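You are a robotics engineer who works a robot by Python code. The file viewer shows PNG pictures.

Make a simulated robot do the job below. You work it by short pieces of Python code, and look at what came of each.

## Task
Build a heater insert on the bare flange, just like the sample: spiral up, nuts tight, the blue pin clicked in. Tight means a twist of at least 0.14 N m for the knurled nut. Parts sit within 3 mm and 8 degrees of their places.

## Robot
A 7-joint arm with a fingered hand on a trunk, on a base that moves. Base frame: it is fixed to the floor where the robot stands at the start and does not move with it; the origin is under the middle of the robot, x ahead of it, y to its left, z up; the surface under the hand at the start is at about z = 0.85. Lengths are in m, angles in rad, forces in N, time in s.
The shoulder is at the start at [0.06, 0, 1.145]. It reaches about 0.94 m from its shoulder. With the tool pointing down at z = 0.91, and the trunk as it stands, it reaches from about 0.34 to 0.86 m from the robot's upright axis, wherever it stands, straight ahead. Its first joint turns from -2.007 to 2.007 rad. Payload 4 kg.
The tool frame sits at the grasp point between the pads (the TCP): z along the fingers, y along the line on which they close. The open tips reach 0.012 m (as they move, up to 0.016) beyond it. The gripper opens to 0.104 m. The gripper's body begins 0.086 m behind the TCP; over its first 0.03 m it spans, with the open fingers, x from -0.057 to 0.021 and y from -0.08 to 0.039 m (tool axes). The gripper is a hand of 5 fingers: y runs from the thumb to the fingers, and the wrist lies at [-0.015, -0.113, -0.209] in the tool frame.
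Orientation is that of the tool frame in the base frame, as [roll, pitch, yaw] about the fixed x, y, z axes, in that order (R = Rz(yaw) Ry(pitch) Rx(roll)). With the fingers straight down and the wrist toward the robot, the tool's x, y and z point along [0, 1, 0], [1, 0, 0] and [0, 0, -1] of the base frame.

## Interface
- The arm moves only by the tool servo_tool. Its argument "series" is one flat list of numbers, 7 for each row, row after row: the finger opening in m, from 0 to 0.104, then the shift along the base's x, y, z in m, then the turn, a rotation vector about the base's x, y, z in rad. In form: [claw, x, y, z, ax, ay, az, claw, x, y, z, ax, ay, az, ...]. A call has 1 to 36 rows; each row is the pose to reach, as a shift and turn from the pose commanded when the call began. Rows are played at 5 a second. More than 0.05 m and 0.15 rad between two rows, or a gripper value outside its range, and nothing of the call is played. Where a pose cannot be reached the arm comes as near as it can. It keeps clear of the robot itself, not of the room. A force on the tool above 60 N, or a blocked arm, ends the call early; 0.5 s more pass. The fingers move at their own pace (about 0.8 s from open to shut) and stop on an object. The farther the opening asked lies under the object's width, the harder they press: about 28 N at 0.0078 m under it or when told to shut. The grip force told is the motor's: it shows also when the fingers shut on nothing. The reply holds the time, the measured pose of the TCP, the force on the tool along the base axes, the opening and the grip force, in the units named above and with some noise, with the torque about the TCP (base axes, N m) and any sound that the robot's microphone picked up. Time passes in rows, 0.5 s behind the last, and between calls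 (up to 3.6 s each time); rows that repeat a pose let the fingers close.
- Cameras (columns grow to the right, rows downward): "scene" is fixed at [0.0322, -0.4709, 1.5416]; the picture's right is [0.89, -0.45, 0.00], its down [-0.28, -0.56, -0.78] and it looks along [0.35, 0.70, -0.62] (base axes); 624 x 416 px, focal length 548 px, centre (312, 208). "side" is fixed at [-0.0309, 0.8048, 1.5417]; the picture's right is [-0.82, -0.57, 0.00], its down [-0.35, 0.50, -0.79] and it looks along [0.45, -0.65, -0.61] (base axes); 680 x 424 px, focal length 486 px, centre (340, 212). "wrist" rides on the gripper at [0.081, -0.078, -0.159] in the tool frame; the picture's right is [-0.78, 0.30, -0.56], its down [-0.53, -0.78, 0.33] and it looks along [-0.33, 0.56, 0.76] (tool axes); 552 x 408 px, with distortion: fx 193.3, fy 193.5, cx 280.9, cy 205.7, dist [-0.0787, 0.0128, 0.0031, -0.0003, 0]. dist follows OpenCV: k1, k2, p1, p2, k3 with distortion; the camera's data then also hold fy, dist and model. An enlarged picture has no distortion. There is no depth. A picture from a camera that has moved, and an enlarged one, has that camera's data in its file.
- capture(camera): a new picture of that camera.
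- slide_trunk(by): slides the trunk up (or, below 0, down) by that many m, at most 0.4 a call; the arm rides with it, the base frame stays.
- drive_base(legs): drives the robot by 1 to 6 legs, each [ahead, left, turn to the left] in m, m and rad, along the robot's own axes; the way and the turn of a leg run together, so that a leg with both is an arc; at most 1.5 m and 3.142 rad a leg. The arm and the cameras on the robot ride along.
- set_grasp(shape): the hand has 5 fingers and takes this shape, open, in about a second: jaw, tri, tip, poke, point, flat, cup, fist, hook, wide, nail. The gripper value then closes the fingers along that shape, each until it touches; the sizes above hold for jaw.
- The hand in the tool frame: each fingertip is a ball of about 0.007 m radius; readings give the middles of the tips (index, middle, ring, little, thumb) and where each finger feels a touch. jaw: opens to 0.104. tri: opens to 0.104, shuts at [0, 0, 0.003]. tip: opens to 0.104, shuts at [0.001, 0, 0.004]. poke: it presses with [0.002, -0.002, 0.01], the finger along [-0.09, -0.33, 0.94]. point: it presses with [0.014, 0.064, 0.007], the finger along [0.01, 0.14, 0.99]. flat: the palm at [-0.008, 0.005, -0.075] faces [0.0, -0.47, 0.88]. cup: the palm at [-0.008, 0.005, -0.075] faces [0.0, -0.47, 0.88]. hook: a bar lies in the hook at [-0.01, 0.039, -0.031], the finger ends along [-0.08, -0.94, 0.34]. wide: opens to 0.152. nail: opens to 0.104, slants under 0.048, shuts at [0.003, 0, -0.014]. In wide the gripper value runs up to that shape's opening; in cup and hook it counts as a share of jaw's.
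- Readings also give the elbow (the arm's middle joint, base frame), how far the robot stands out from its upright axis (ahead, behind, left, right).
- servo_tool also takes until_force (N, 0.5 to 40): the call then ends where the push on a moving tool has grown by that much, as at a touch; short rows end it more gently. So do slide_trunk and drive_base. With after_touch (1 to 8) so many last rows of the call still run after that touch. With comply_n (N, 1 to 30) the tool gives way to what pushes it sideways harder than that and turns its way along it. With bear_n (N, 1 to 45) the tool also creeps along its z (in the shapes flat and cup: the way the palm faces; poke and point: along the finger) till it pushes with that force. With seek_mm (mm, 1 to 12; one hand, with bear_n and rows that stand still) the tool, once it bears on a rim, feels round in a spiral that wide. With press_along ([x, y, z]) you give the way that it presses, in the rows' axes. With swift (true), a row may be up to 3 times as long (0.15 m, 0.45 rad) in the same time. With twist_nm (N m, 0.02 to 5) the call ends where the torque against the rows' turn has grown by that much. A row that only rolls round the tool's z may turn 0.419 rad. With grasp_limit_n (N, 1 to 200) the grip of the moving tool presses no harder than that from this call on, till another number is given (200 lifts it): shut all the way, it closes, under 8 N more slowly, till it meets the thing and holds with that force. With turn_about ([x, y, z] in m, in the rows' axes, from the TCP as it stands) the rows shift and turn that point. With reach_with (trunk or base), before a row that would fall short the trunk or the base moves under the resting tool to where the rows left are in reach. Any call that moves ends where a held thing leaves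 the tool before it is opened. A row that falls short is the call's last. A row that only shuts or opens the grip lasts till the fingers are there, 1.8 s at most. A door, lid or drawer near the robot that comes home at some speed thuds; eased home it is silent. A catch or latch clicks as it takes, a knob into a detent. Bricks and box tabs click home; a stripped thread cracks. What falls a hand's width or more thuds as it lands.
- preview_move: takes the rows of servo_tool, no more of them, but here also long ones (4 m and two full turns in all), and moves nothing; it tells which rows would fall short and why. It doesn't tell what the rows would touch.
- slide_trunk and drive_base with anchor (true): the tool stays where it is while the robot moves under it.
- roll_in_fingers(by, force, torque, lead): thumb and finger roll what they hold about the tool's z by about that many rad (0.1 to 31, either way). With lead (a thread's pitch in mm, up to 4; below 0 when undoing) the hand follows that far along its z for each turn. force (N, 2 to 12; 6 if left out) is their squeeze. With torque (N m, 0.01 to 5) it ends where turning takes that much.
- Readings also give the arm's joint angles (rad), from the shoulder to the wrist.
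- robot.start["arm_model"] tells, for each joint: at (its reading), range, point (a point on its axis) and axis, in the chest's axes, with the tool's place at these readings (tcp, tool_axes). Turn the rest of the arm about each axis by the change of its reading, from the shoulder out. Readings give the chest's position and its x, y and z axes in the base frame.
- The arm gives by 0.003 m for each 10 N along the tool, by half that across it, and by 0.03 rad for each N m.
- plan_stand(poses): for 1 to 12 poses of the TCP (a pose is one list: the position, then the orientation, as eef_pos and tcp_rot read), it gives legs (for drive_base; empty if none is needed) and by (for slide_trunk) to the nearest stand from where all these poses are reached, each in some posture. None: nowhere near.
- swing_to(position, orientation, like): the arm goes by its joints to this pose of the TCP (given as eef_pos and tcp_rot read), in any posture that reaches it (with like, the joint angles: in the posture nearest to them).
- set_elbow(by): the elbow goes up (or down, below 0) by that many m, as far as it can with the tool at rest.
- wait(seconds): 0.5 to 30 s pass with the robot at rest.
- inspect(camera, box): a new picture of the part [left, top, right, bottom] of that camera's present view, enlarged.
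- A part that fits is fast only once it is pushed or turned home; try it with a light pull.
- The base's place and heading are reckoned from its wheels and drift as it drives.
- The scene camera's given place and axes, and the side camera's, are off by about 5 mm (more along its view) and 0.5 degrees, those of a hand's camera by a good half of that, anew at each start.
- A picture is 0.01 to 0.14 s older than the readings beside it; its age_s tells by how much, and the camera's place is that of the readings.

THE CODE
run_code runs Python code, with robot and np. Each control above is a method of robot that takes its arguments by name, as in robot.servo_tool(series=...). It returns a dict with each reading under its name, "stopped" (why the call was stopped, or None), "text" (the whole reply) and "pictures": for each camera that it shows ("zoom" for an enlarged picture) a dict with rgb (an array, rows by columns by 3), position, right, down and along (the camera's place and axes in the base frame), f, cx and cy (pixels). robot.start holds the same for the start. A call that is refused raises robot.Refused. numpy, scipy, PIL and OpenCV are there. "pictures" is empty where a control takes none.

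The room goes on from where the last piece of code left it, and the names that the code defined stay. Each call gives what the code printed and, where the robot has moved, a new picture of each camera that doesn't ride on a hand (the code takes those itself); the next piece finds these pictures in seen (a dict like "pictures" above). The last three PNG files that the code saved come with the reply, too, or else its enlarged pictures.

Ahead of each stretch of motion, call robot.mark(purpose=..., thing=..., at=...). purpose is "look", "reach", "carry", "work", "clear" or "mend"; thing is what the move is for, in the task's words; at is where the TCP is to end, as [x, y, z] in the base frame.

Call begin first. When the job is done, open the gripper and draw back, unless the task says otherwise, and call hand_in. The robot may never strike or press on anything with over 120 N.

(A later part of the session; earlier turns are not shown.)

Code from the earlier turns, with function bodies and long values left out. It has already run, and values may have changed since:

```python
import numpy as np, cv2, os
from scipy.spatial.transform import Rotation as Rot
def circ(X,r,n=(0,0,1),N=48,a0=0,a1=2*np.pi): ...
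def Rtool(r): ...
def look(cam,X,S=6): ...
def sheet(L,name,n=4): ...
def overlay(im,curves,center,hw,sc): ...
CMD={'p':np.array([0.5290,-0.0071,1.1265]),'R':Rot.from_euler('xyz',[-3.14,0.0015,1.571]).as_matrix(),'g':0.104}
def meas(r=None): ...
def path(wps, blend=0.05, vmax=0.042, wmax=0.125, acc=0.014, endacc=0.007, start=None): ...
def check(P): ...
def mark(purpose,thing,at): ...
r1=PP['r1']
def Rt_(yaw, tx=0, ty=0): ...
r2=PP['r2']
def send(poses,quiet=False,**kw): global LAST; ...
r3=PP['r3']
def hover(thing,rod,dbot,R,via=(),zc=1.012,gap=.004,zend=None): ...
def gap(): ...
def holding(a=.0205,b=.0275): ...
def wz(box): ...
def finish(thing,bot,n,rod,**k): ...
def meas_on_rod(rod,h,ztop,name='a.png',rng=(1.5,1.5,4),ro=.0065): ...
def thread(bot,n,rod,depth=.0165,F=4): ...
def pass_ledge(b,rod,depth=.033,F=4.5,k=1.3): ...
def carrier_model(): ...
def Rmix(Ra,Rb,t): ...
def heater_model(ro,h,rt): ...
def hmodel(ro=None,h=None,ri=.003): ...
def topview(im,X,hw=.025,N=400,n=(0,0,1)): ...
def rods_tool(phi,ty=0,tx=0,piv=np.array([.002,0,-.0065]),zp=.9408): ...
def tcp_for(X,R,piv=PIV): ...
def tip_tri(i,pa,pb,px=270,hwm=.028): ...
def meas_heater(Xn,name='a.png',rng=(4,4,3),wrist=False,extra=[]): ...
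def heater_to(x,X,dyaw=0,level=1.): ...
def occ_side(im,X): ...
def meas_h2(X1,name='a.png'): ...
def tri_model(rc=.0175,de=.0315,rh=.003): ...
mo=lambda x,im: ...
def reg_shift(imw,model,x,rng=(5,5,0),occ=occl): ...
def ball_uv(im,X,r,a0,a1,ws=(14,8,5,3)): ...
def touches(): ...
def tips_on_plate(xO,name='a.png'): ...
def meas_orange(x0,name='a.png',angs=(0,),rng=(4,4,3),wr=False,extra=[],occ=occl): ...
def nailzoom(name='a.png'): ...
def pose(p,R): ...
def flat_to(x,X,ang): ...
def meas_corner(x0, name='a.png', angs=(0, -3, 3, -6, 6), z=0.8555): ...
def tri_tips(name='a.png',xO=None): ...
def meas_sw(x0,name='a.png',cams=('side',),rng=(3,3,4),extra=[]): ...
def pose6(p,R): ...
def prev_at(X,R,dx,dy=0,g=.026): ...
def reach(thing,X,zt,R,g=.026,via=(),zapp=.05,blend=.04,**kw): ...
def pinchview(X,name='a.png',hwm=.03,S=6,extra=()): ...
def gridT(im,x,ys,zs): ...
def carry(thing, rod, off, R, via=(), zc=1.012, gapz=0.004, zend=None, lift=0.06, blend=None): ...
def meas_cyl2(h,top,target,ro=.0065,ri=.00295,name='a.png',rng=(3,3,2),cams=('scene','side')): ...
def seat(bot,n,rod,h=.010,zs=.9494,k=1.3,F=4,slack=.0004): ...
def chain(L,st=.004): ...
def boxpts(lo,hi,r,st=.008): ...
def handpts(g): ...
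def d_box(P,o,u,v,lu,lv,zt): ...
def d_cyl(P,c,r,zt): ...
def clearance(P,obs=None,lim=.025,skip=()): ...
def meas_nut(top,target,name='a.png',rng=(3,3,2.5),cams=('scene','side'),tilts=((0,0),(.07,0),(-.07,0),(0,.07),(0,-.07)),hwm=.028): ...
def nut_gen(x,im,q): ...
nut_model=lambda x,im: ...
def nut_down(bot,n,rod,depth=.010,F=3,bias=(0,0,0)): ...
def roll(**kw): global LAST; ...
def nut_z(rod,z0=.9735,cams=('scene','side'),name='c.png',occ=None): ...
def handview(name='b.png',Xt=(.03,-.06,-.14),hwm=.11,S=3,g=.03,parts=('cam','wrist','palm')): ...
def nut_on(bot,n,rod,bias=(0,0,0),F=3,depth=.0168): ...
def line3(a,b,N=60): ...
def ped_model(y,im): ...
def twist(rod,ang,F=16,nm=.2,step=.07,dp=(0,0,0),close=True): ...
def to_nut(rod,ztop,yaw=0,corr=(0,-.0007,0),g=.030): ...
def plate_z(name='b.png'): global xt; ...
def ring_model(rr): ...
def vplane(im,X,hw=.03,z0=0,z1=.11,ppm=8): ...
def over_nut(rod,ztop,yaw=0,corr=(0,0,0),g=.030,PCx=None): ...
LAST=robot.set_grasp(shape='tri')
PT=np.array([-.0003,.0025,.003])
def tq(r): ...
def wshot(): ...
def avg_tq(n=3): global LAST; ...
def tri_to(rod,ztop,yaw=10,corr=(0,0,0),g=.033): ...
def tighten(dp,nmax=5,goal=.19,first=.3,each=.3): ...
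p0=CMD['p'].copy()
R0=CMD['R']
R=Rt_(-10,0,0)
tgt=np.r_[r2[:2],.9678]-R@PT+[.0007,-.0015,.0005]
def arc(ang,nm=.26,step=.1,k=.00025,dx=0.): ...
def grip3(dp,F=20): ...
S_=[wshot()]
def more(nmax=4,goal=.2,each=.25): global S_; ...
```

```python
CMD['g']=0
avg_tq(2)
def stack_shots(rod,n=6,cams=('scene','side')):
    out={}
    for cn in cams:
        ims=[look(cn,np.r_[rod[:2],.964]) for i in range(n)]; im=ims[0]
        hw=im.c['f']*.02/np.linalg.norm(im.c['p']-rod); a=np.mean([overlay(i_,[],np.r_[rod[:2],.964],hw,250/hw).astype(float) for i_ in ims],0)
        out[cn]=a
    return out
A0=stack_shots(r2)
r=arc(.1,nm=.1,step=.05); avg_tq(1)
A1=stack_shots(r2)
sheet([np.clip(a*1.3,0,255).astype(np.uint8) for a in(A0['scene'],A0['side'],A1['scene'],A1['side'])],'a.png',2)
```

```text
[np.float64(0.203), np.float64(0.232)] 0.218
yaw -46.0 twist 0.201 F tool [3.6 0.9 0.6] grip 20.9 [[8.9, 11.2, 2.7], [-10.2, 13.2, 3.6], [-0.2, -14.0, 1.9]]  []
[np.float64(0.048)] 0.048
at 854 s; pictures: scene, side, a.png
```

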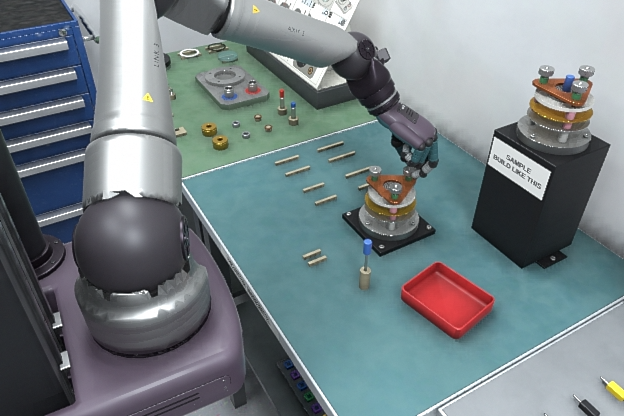

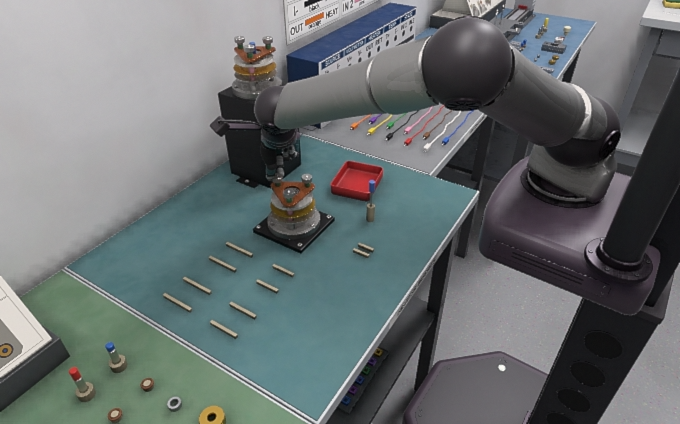

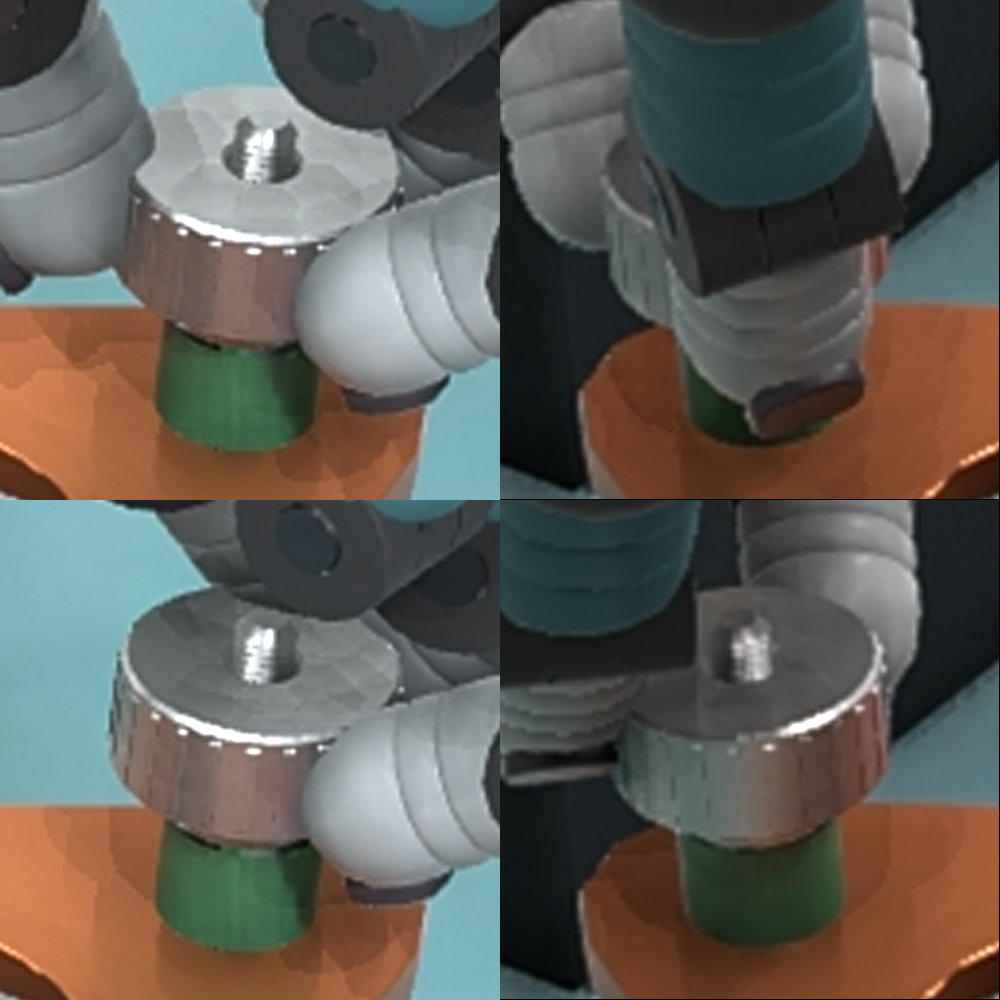

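```python
p0=CMD['p'].copy(); R0=CMD['R']; print(np.round(np.array(LAST['fingertips'])[[0,1,4]]*1000,1),LAST['wrist_force'])
mark('clear','knurled nut',np.r_[p0[:2],1.002])
r=send([(p0+[0,0,.012],R0,0),(p0+[0,0,.024],R0,0),(p0+[0,0,.031],R0,0)])
A2=stack_shots(r2)
sheet([np.clip(a*1.3,0,255).astype(np.uint8) for a in(A1['scene'],A1['side'],A2['scene'],A2['side'])],'a.png',2)
```

```text
[[ 7.7  8.6  3.2]
 [-9.6 12.7  4.5]
 [11.9 -0.2 -2.6]] [10.9, 0.1, 0.1]
time_s: 855.0 | eef_pos: [0.5677, 0.1888, 0.9948] | tcp_rot: [3.137, 0.001, 0.758] | wrist_force: [0.0, -0.4, 0.2] | wrist_torque: [0.01, -0.02, 0.01] | gripper_width: 0.0005 | grasp_force: 19.5 | fingertips: [[0.0089, 0.0099, 0.0047], [-0.0099, -0.0056, -0.002], [-0.0259, -0.0042, -0.0663], [-0.0372, -0.0054, -0.0713], [0.0079, 0.0017, -0.0005]] | joints allow a turn about the tool's z of: [1.92, -4.363] | stopped in row 3: the held thing left the tool; the commanded pose is now the measured one
at 855 s; pictures: scene, side, a.png
```

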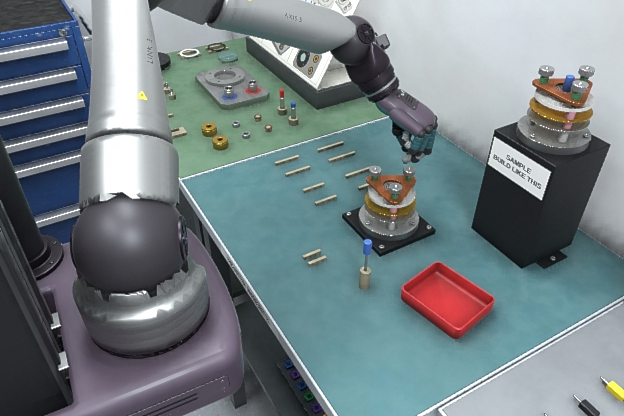

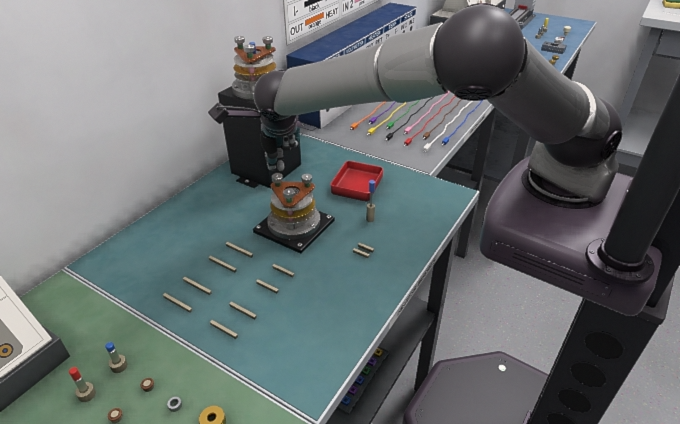

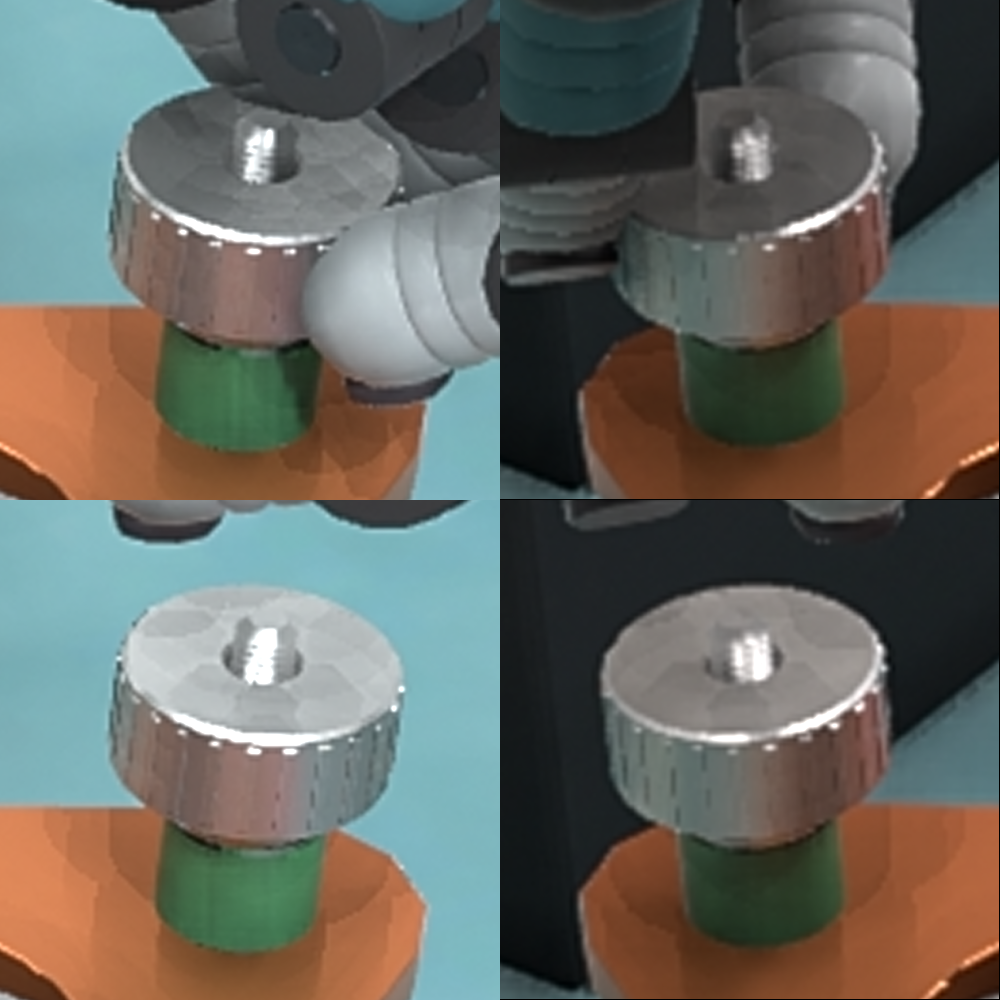

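```python
p0=CMD['p'].copy(); R=Rt_(5,0,0); tgt=np.r_[r1[:2],.9718-.0045]-R@PT+[0,-.0008,.0003]
P=path([(np.r_[p0[:2]+[-.008,.004],1.004],None,.03),(np.r_[tgt[:2],1.003],R,.034),(tgt,R,.033)],blend=.012,acc=.01); print(check(P))
mark('reach','knurled nut',tgt); r=send(P); pt,Rt=meas(); print('grip centre - nut',np.round((pt+Rt@PT-np.r_[r1[:2],.9673])*1000,1))
pinchview(np.r_[r1[:2],.968],extra=[circ(np.r_[r1[:2],.9718],.0111,N=24)],hwm=.04)
```

```text
every row is in reach
time_s: 858.0 | eef_pos: [0.5102, 0.2139, 0.9722] | tcp_rot: [-3.137, 0.007, 1.65] | wrist_force: [0.5, 0.1, 0.8] | wrist_torque: [-0.03, 0.05, -0.01] | gripper_width: 0.0342 | grasp_force: 0.1 | fingertips: [[0.0087, 0.0239, 0.004], [-0.0089, 0.0229, 0.0041], [-0.0249, -0.0061, -0.0548], [-0.0366, -0.0076, -0.0623], [-0.0001, -0.0247, 0.0032]] | joints allow a turn about the tool's z of: [3.142, -3.84]
grip centre - nut [-0.4 -1.8  1.9]
at 858 s; pictures: scene, side, a.png
```

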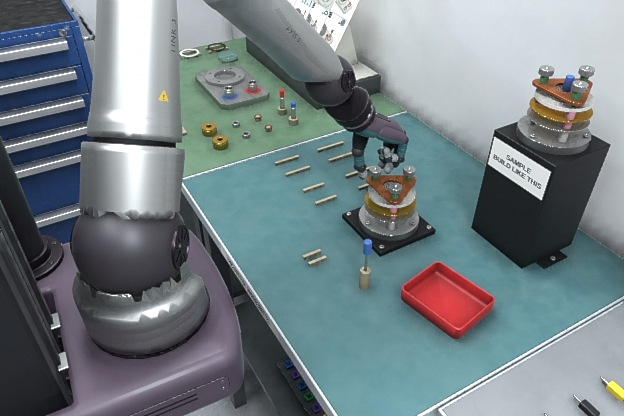

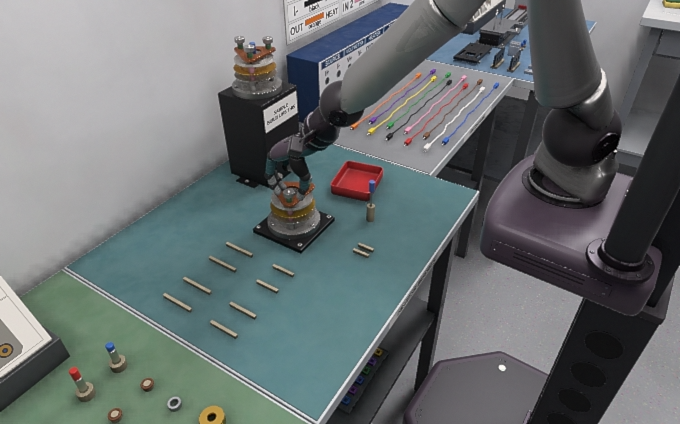

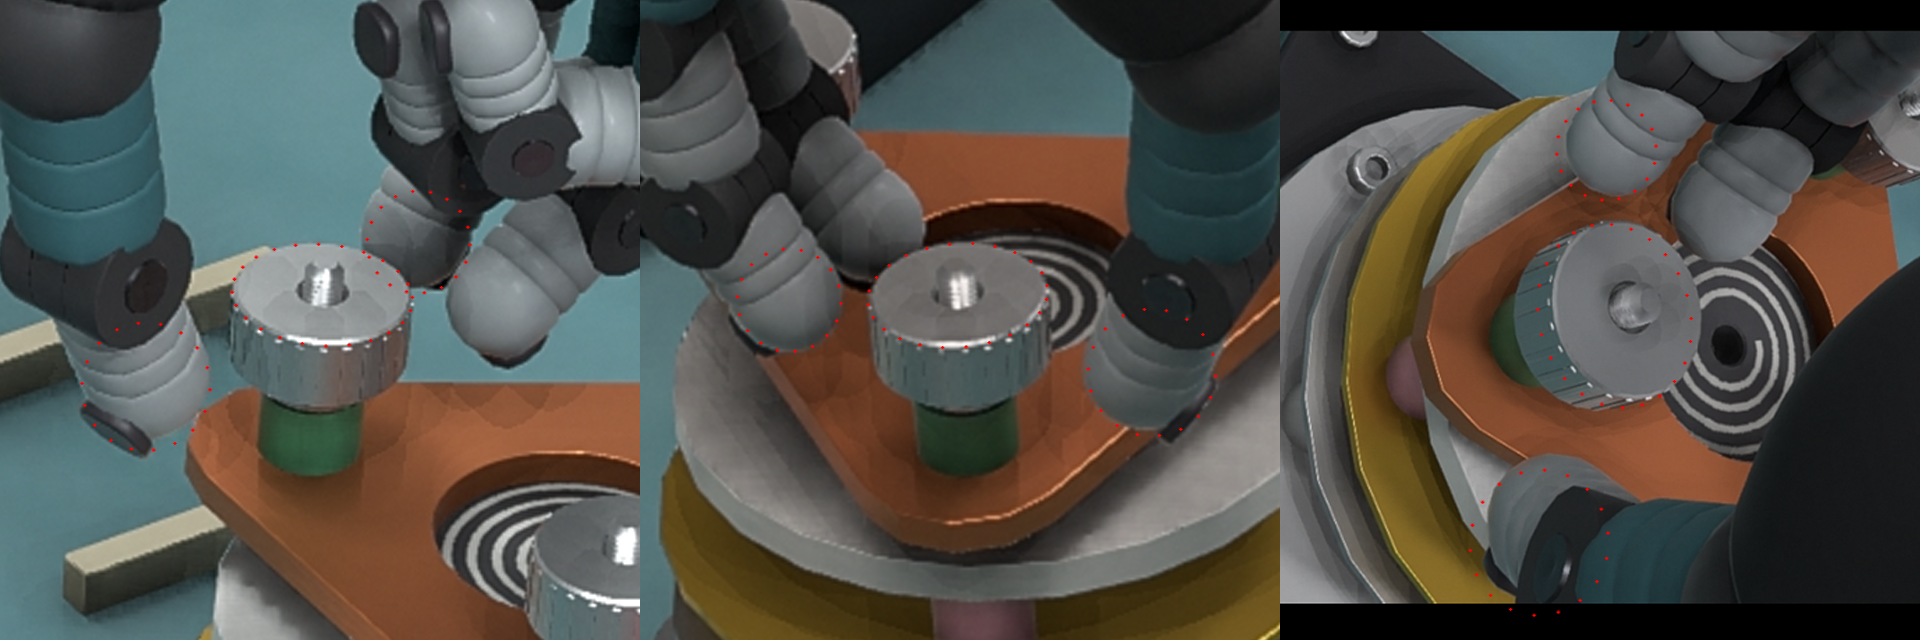

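```python
R=CMD['R']; grip3(R[:,0]*.0006+R[:,1]*.0009+[0,0,-.0016])
S_=[wshot()]
def upto(nmax=3,goal=.2,each=.3,t0=0.):
    global S_
    t=t0
    for i in range(nmax):
        fx=Rtool(LAST)[:,0]@LAST['wrist_force']
        r=arc(each,nm=float(np.clip(goal-.015-t,.08,.19)),step=.075,dx=float(np.clip(-(fx+1.)*.00015,-.0006,.0004))); S_.append(wshot()); t=tq(r)
        if r['stopped'] or np.linalg.norm(r['wrist_force'][:2])>6 or abs(r['fingertips'][4][0]+.0015)>.0035 or t>goal-.01: break
    CMD['g']=0
    sheet([cv2.resize(np.clip(a*1.2,0,255).astype(np.uint8),None,fx=1.15,fy=1.15,interpolation=cv2.INTER_CUBIC) for a in S_[-6:]],'a.png',3)
upto(3)
```

```text
14.3 F tool [ 0.1 -0.3 -0.4] [[-3.9, -3.6, 0.6], [2.9, -4.0, -0.5], None, None, [0.8, 4.7, -1.1]]
yaw -12.4 twist 0.12 F tool [ 0.4 -2.4  0.1] grip 20.7 [[9.7, 14.5, 3.3], [-8.6, 14.4, 2.8], [-3.2, -13.4, 2.1]]  []
yaw -28.4 twist 0.213 F tool [-1.2  1.1  0.6] grip 20.4 [[8.7, 15.1, 2.8], [-8.6, 14.4, 2.8], [-3.2, -13.4, 2.1]] stopped in row 4: the torque grew by the amount asked; the commanded pose is now the measured one []
at 863 s; pictures: scene, side, a.png
```

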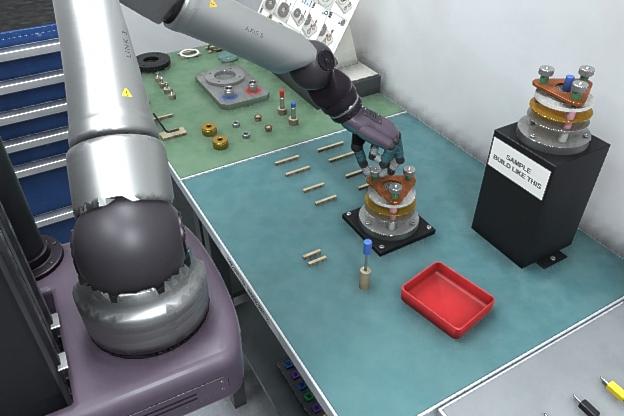

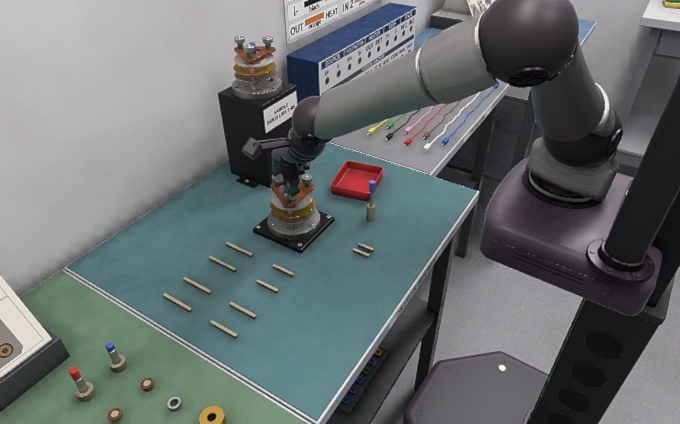

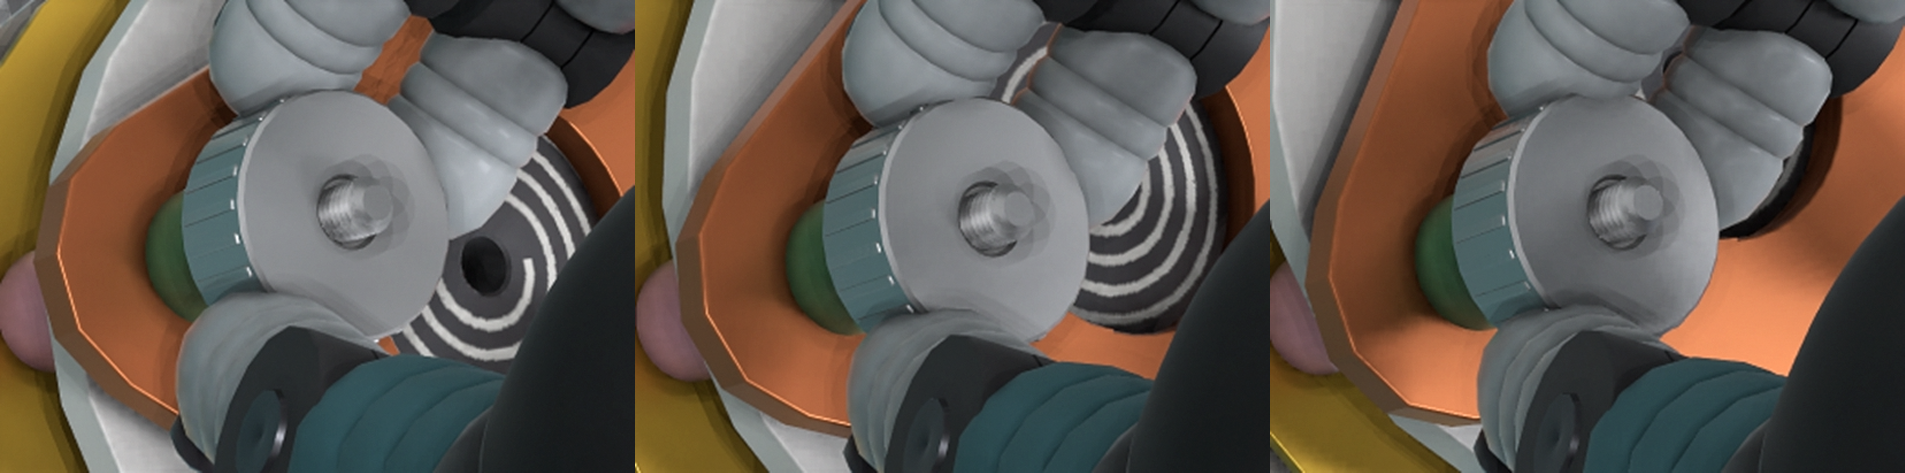

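```python
B0=stack_shots(r1,n=4)
r=send([(CMD['p'],CMD['R'],0)],grasp_limit_n=28,quiet=True); print(r['grasp_force'],tq(r),np.round(Rtool(r).T@r['wrist_force'],1),np.round(np.array(r['fingertips'])[[0,1,4]]*1000,1).tolist())
B1=stack_shots(r1,n=4); L=[B0['scene'],B1['scene']]
if abs(r['fingertips'][4][0]+.002)<.003:
    r=arc(.1,nm=.07,step=.035); CMD['g']=0; B2=stack_shots(r1,n=4); L.append(B2['scene'])
sheet([np.clip(a*1.3,0,255).astype(np.uint8) for a in L],'a.png',3)
```

```text
28.4 0.213 [-1.2  0.3 -1. ] [[9.8, 13.6, 3.4], [-7.0, 13.8, 3.4], [-2.8, -11.5, 1.8]]
yaw -34.1 twist 0.241 F tool [-8.2 -1.9 -0.5] grip 27.8 [[10.9, 15.1, 3.4], [-11.0, 9.1, 0.9], [-1.4, -11.9, 0.8]]  []
at 865 s; pictures: scene, side, a.png
```

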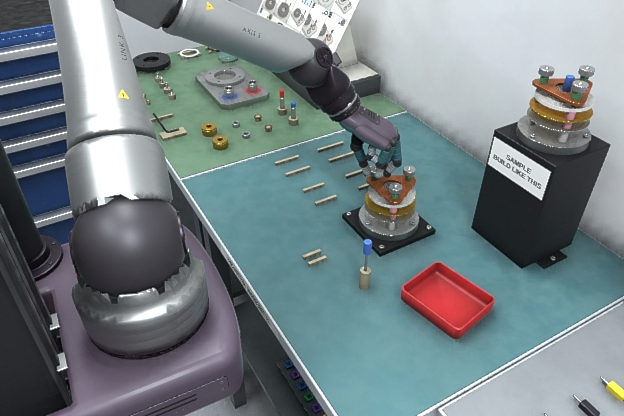

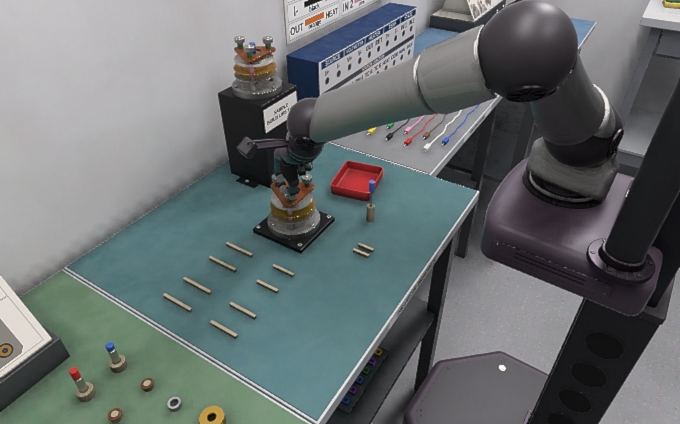

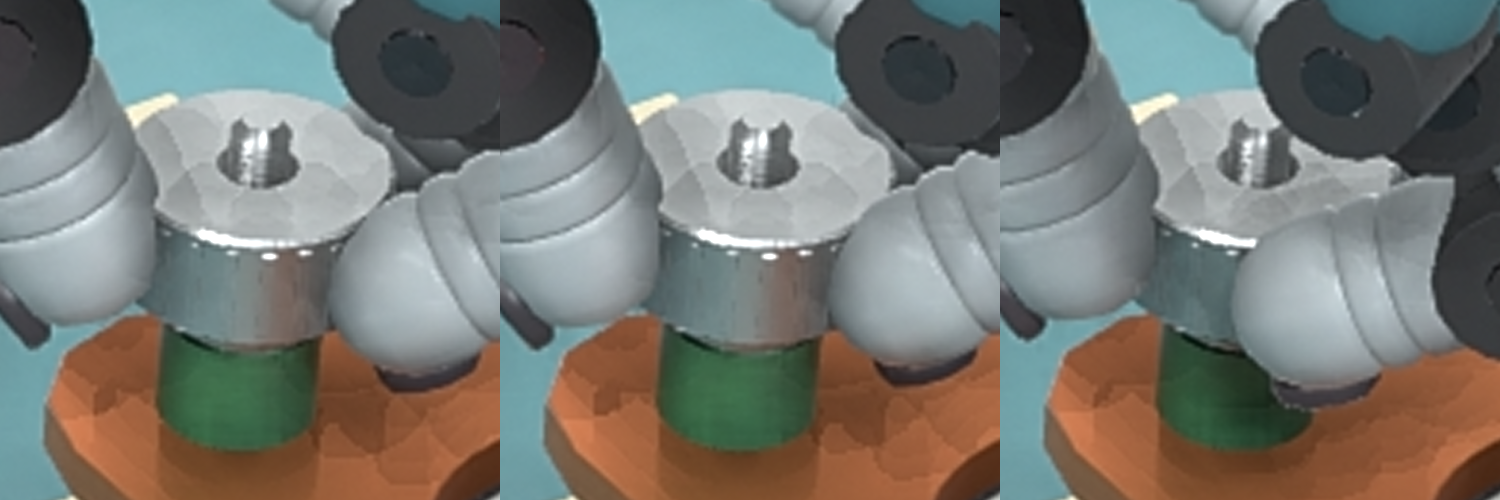

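```python
p0=CMD['p'].copy(); R0=CMD['R']
mark('clear','knurled nut',np.r_[p0[:2],1.002])
r=send([(p0+[0,0,.012],R0,0),(p0+[0,0,.024],R0,0),(p0+[0,0,.031],R0,0)])
B3=stack_shots(r1,n=4); A3=stack_shots(r2,n=4); C3=stack_shots(r3,n=4)
sheet([np.clip(a*1.3,0,255).astype(np.uint8) for a in(B1['scene'],B3['scene'],A2['scene'],A3['scene'],C3['scene'],C3['side'])],'a.png',4)
for q,z in((r1,.9718),(r2,.9722),(r3,.9723)): nut_z(q,z0=z,name='c.png')
plate_z('b.png')
```

```text
time_s: 866.0 | eef_pos: [0.5096, 0.2167, 0.9942] | tcp_rot: [3.138, 0.004, 0.97] | wrist_force: [0.4, 0.1, -0.6] | wrist_torque: [0.03, 0.02, 0.0] | gripper_width: 0.0044 | grasp_force: 28.1 | fingertips: [[0.0086, 0.0077, 0.0035], [-0.0099, -0.0038, -0.0038], [-0.025, -0.0037, -0.065], [-0.037, -0.0055, -0.07], [0.0011, 0.0092, -0.0053]] | joints allow a turn about the tool's z of: [2.269, -4.538] | stopped in row 3: the held thing left the tool; the commanded pose is now the measured one
scene 0.9719 [0.9719] 0.11 95
side 0.9717 [0.9718] 0.125 81
scene 0.9722 [0.9723] 0.092 93
side 0.9726 [0.9723] 0.172 54
scene 0.9723 [0.9724] 0.112 87
side 0.9722 [0.9723] 0.081 90
[0.5327 0.185  0.9483] [-0.1296 -0.1953] {'med': 0.116, 'n': 81, 'sd': array([0.1 , 0.07, 0.07, 3.6 , 2.92])}
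at 866 s; pictures: scene, side, a.png, c.png, b.png
```

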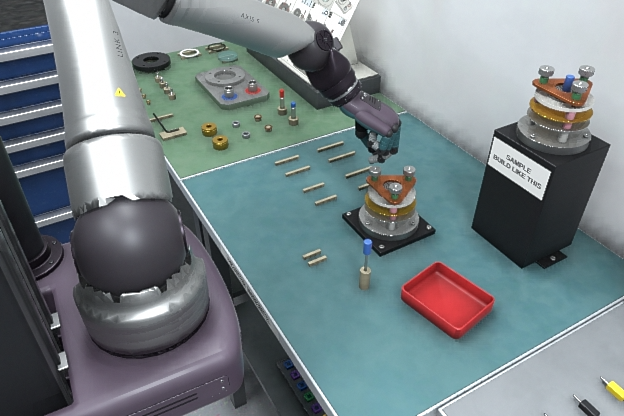

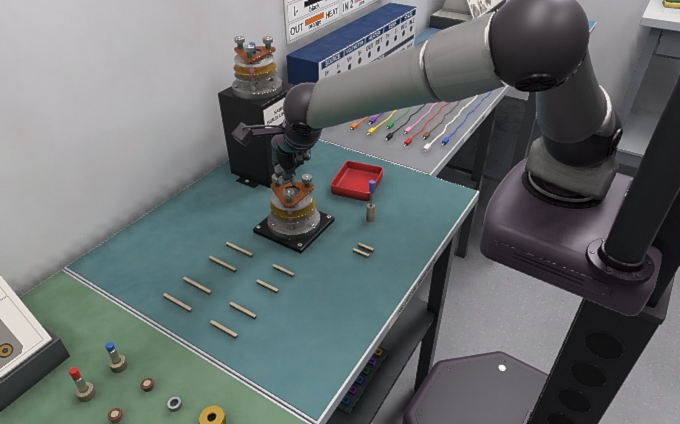

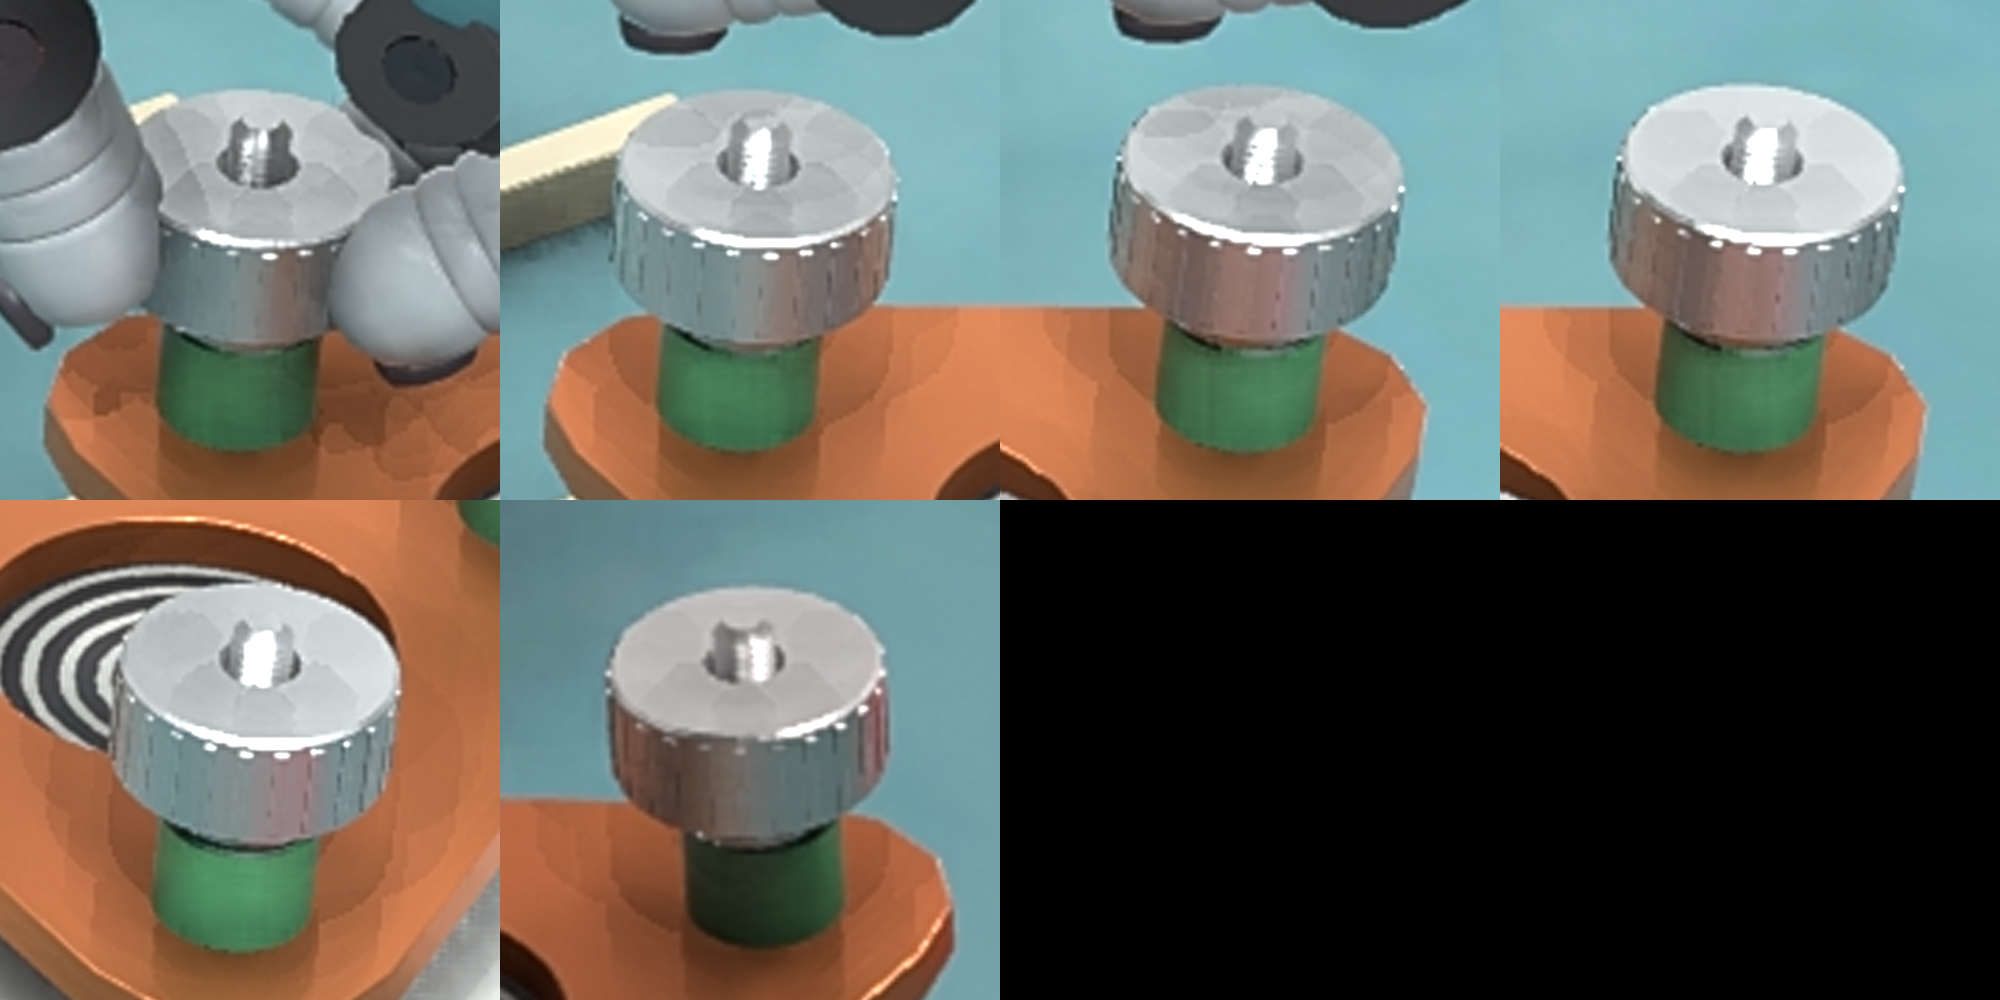

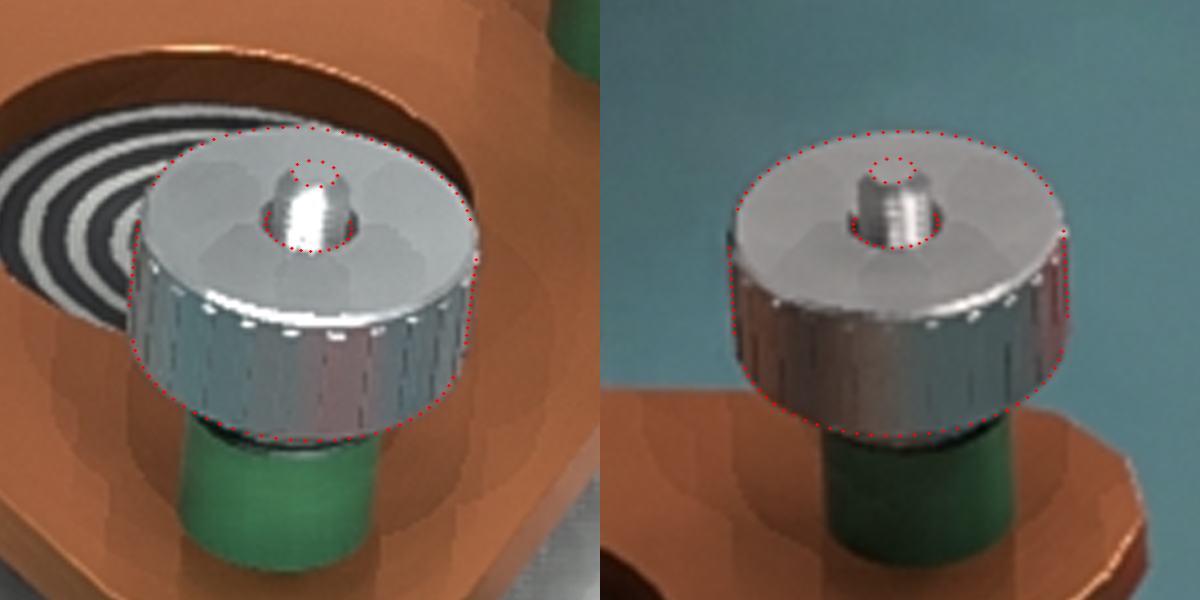

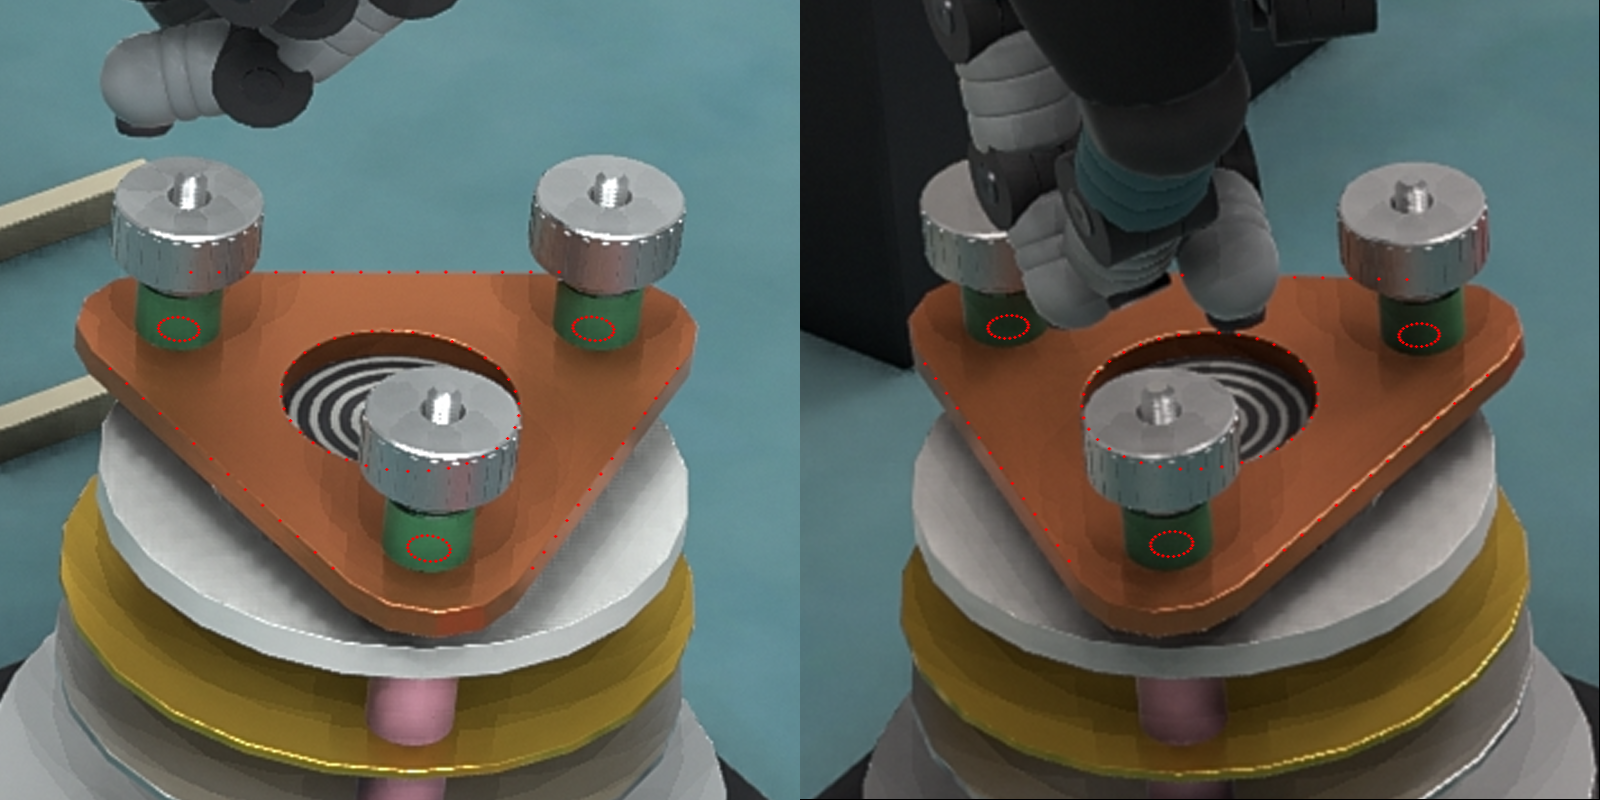

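```python
p0=CMD['p'].copy(); R=Rt_(-10,0,0); tgt=np.r_[r3[:2],.9723-.0045]-R@PT+[.0005,-.0006,0]
P=path([(np.r_[p0[:2]+[0,-.008],1.004],None,.03),(np.r_[tgt[:2],1.003],R,.034),(tgt,R,.033)],blend=.012,acc=.01); print(check(P))
mark('reach','knurled nut',tgt); r=send(P); pt,Rt=meas(); print('grip centre - nut',np.round((pt+Rt@PT-np.r_[r3[:2],.9678])*1000,1))
pinchview(np.r_[r3[:2],.968],extra=[circ(np.r_[r3[:2],.9723],.0111,N=24)],hwm=.04)
```

```text
every row is in reach
time_s: 868.4 | eef_pos: [0.5142, 0.1536, 0.9712] | tcp_rot: [-3.14, 0.004, 1.39] | wrist_force: [-0.6, -0.3, 0.0] | wrist_torque: [0.03, -0.01, 0.0] | gripper_width: 0.0346 | grasp_force: 0.0 | fingertips: [[0.0091, 0.0228, 0.0044], [-0.0079, 0.0239, 0.0033], [-0.0254, -0.0068, -0.0553], [-0.0364, -0.0085, -0.0623], [-0.0006, -0.0247, 0.0025]] | joints allow a turn about the tool's z of: [2.967, -4.189]
grip centre - nut [ 0.6 -0.4  0.4]
at 868 s; pictures: scene, side, a.png
```

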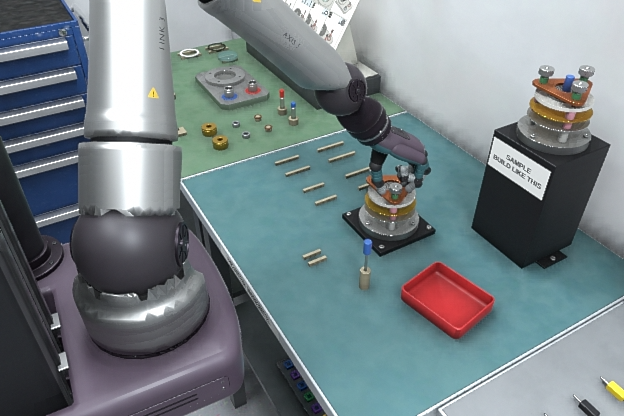

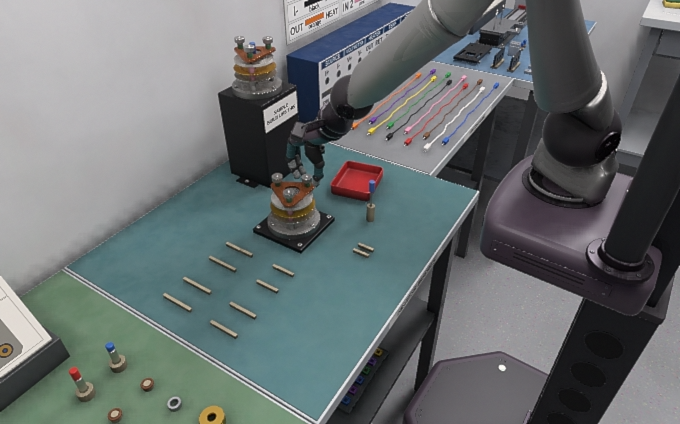

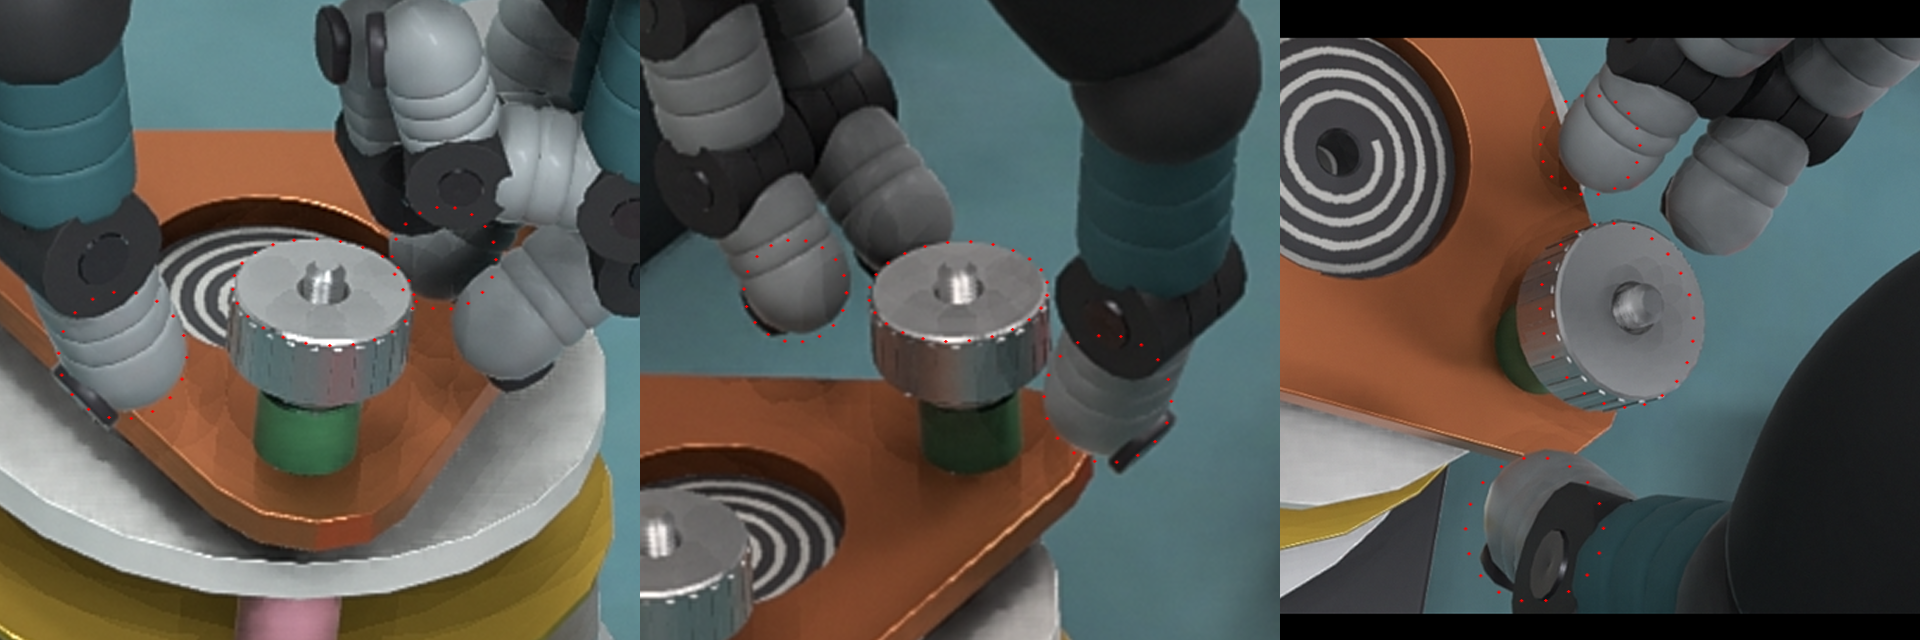

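```python
R=CMD['R']; grip3(-R[:,0]*.0004+[0,0,-.0008])
C4=stack_shots(r3,n=4)
r=arc(.3,nm=.18,step=.05); CMD['g']=0
C5=stack_shots(r3,n=4)
sheet([np.clip(a*1.3,0,255).astype(np.uint8) for a in(C3['scene'],C4['scene'],C5['scene'])],'a.png',3)
```

```text
20.3 F tool [ 0.9 -1.3 -0.6] [[-3.9, -3.3, -0.2], [2.6, -2.9, 0.4], None, None, [0.2, 5.3, 0.5]]
yaw -27.0 twist 0.101 F tool [-0.4 -1.6 -0.1] grip 20.0 [[8.0, 13.9, 3.0], [-7.7, 14.7, 3.0], [-3.0, -13.6, 1.8]]  []
at 872 s; pictures: scene, side, a.png
```

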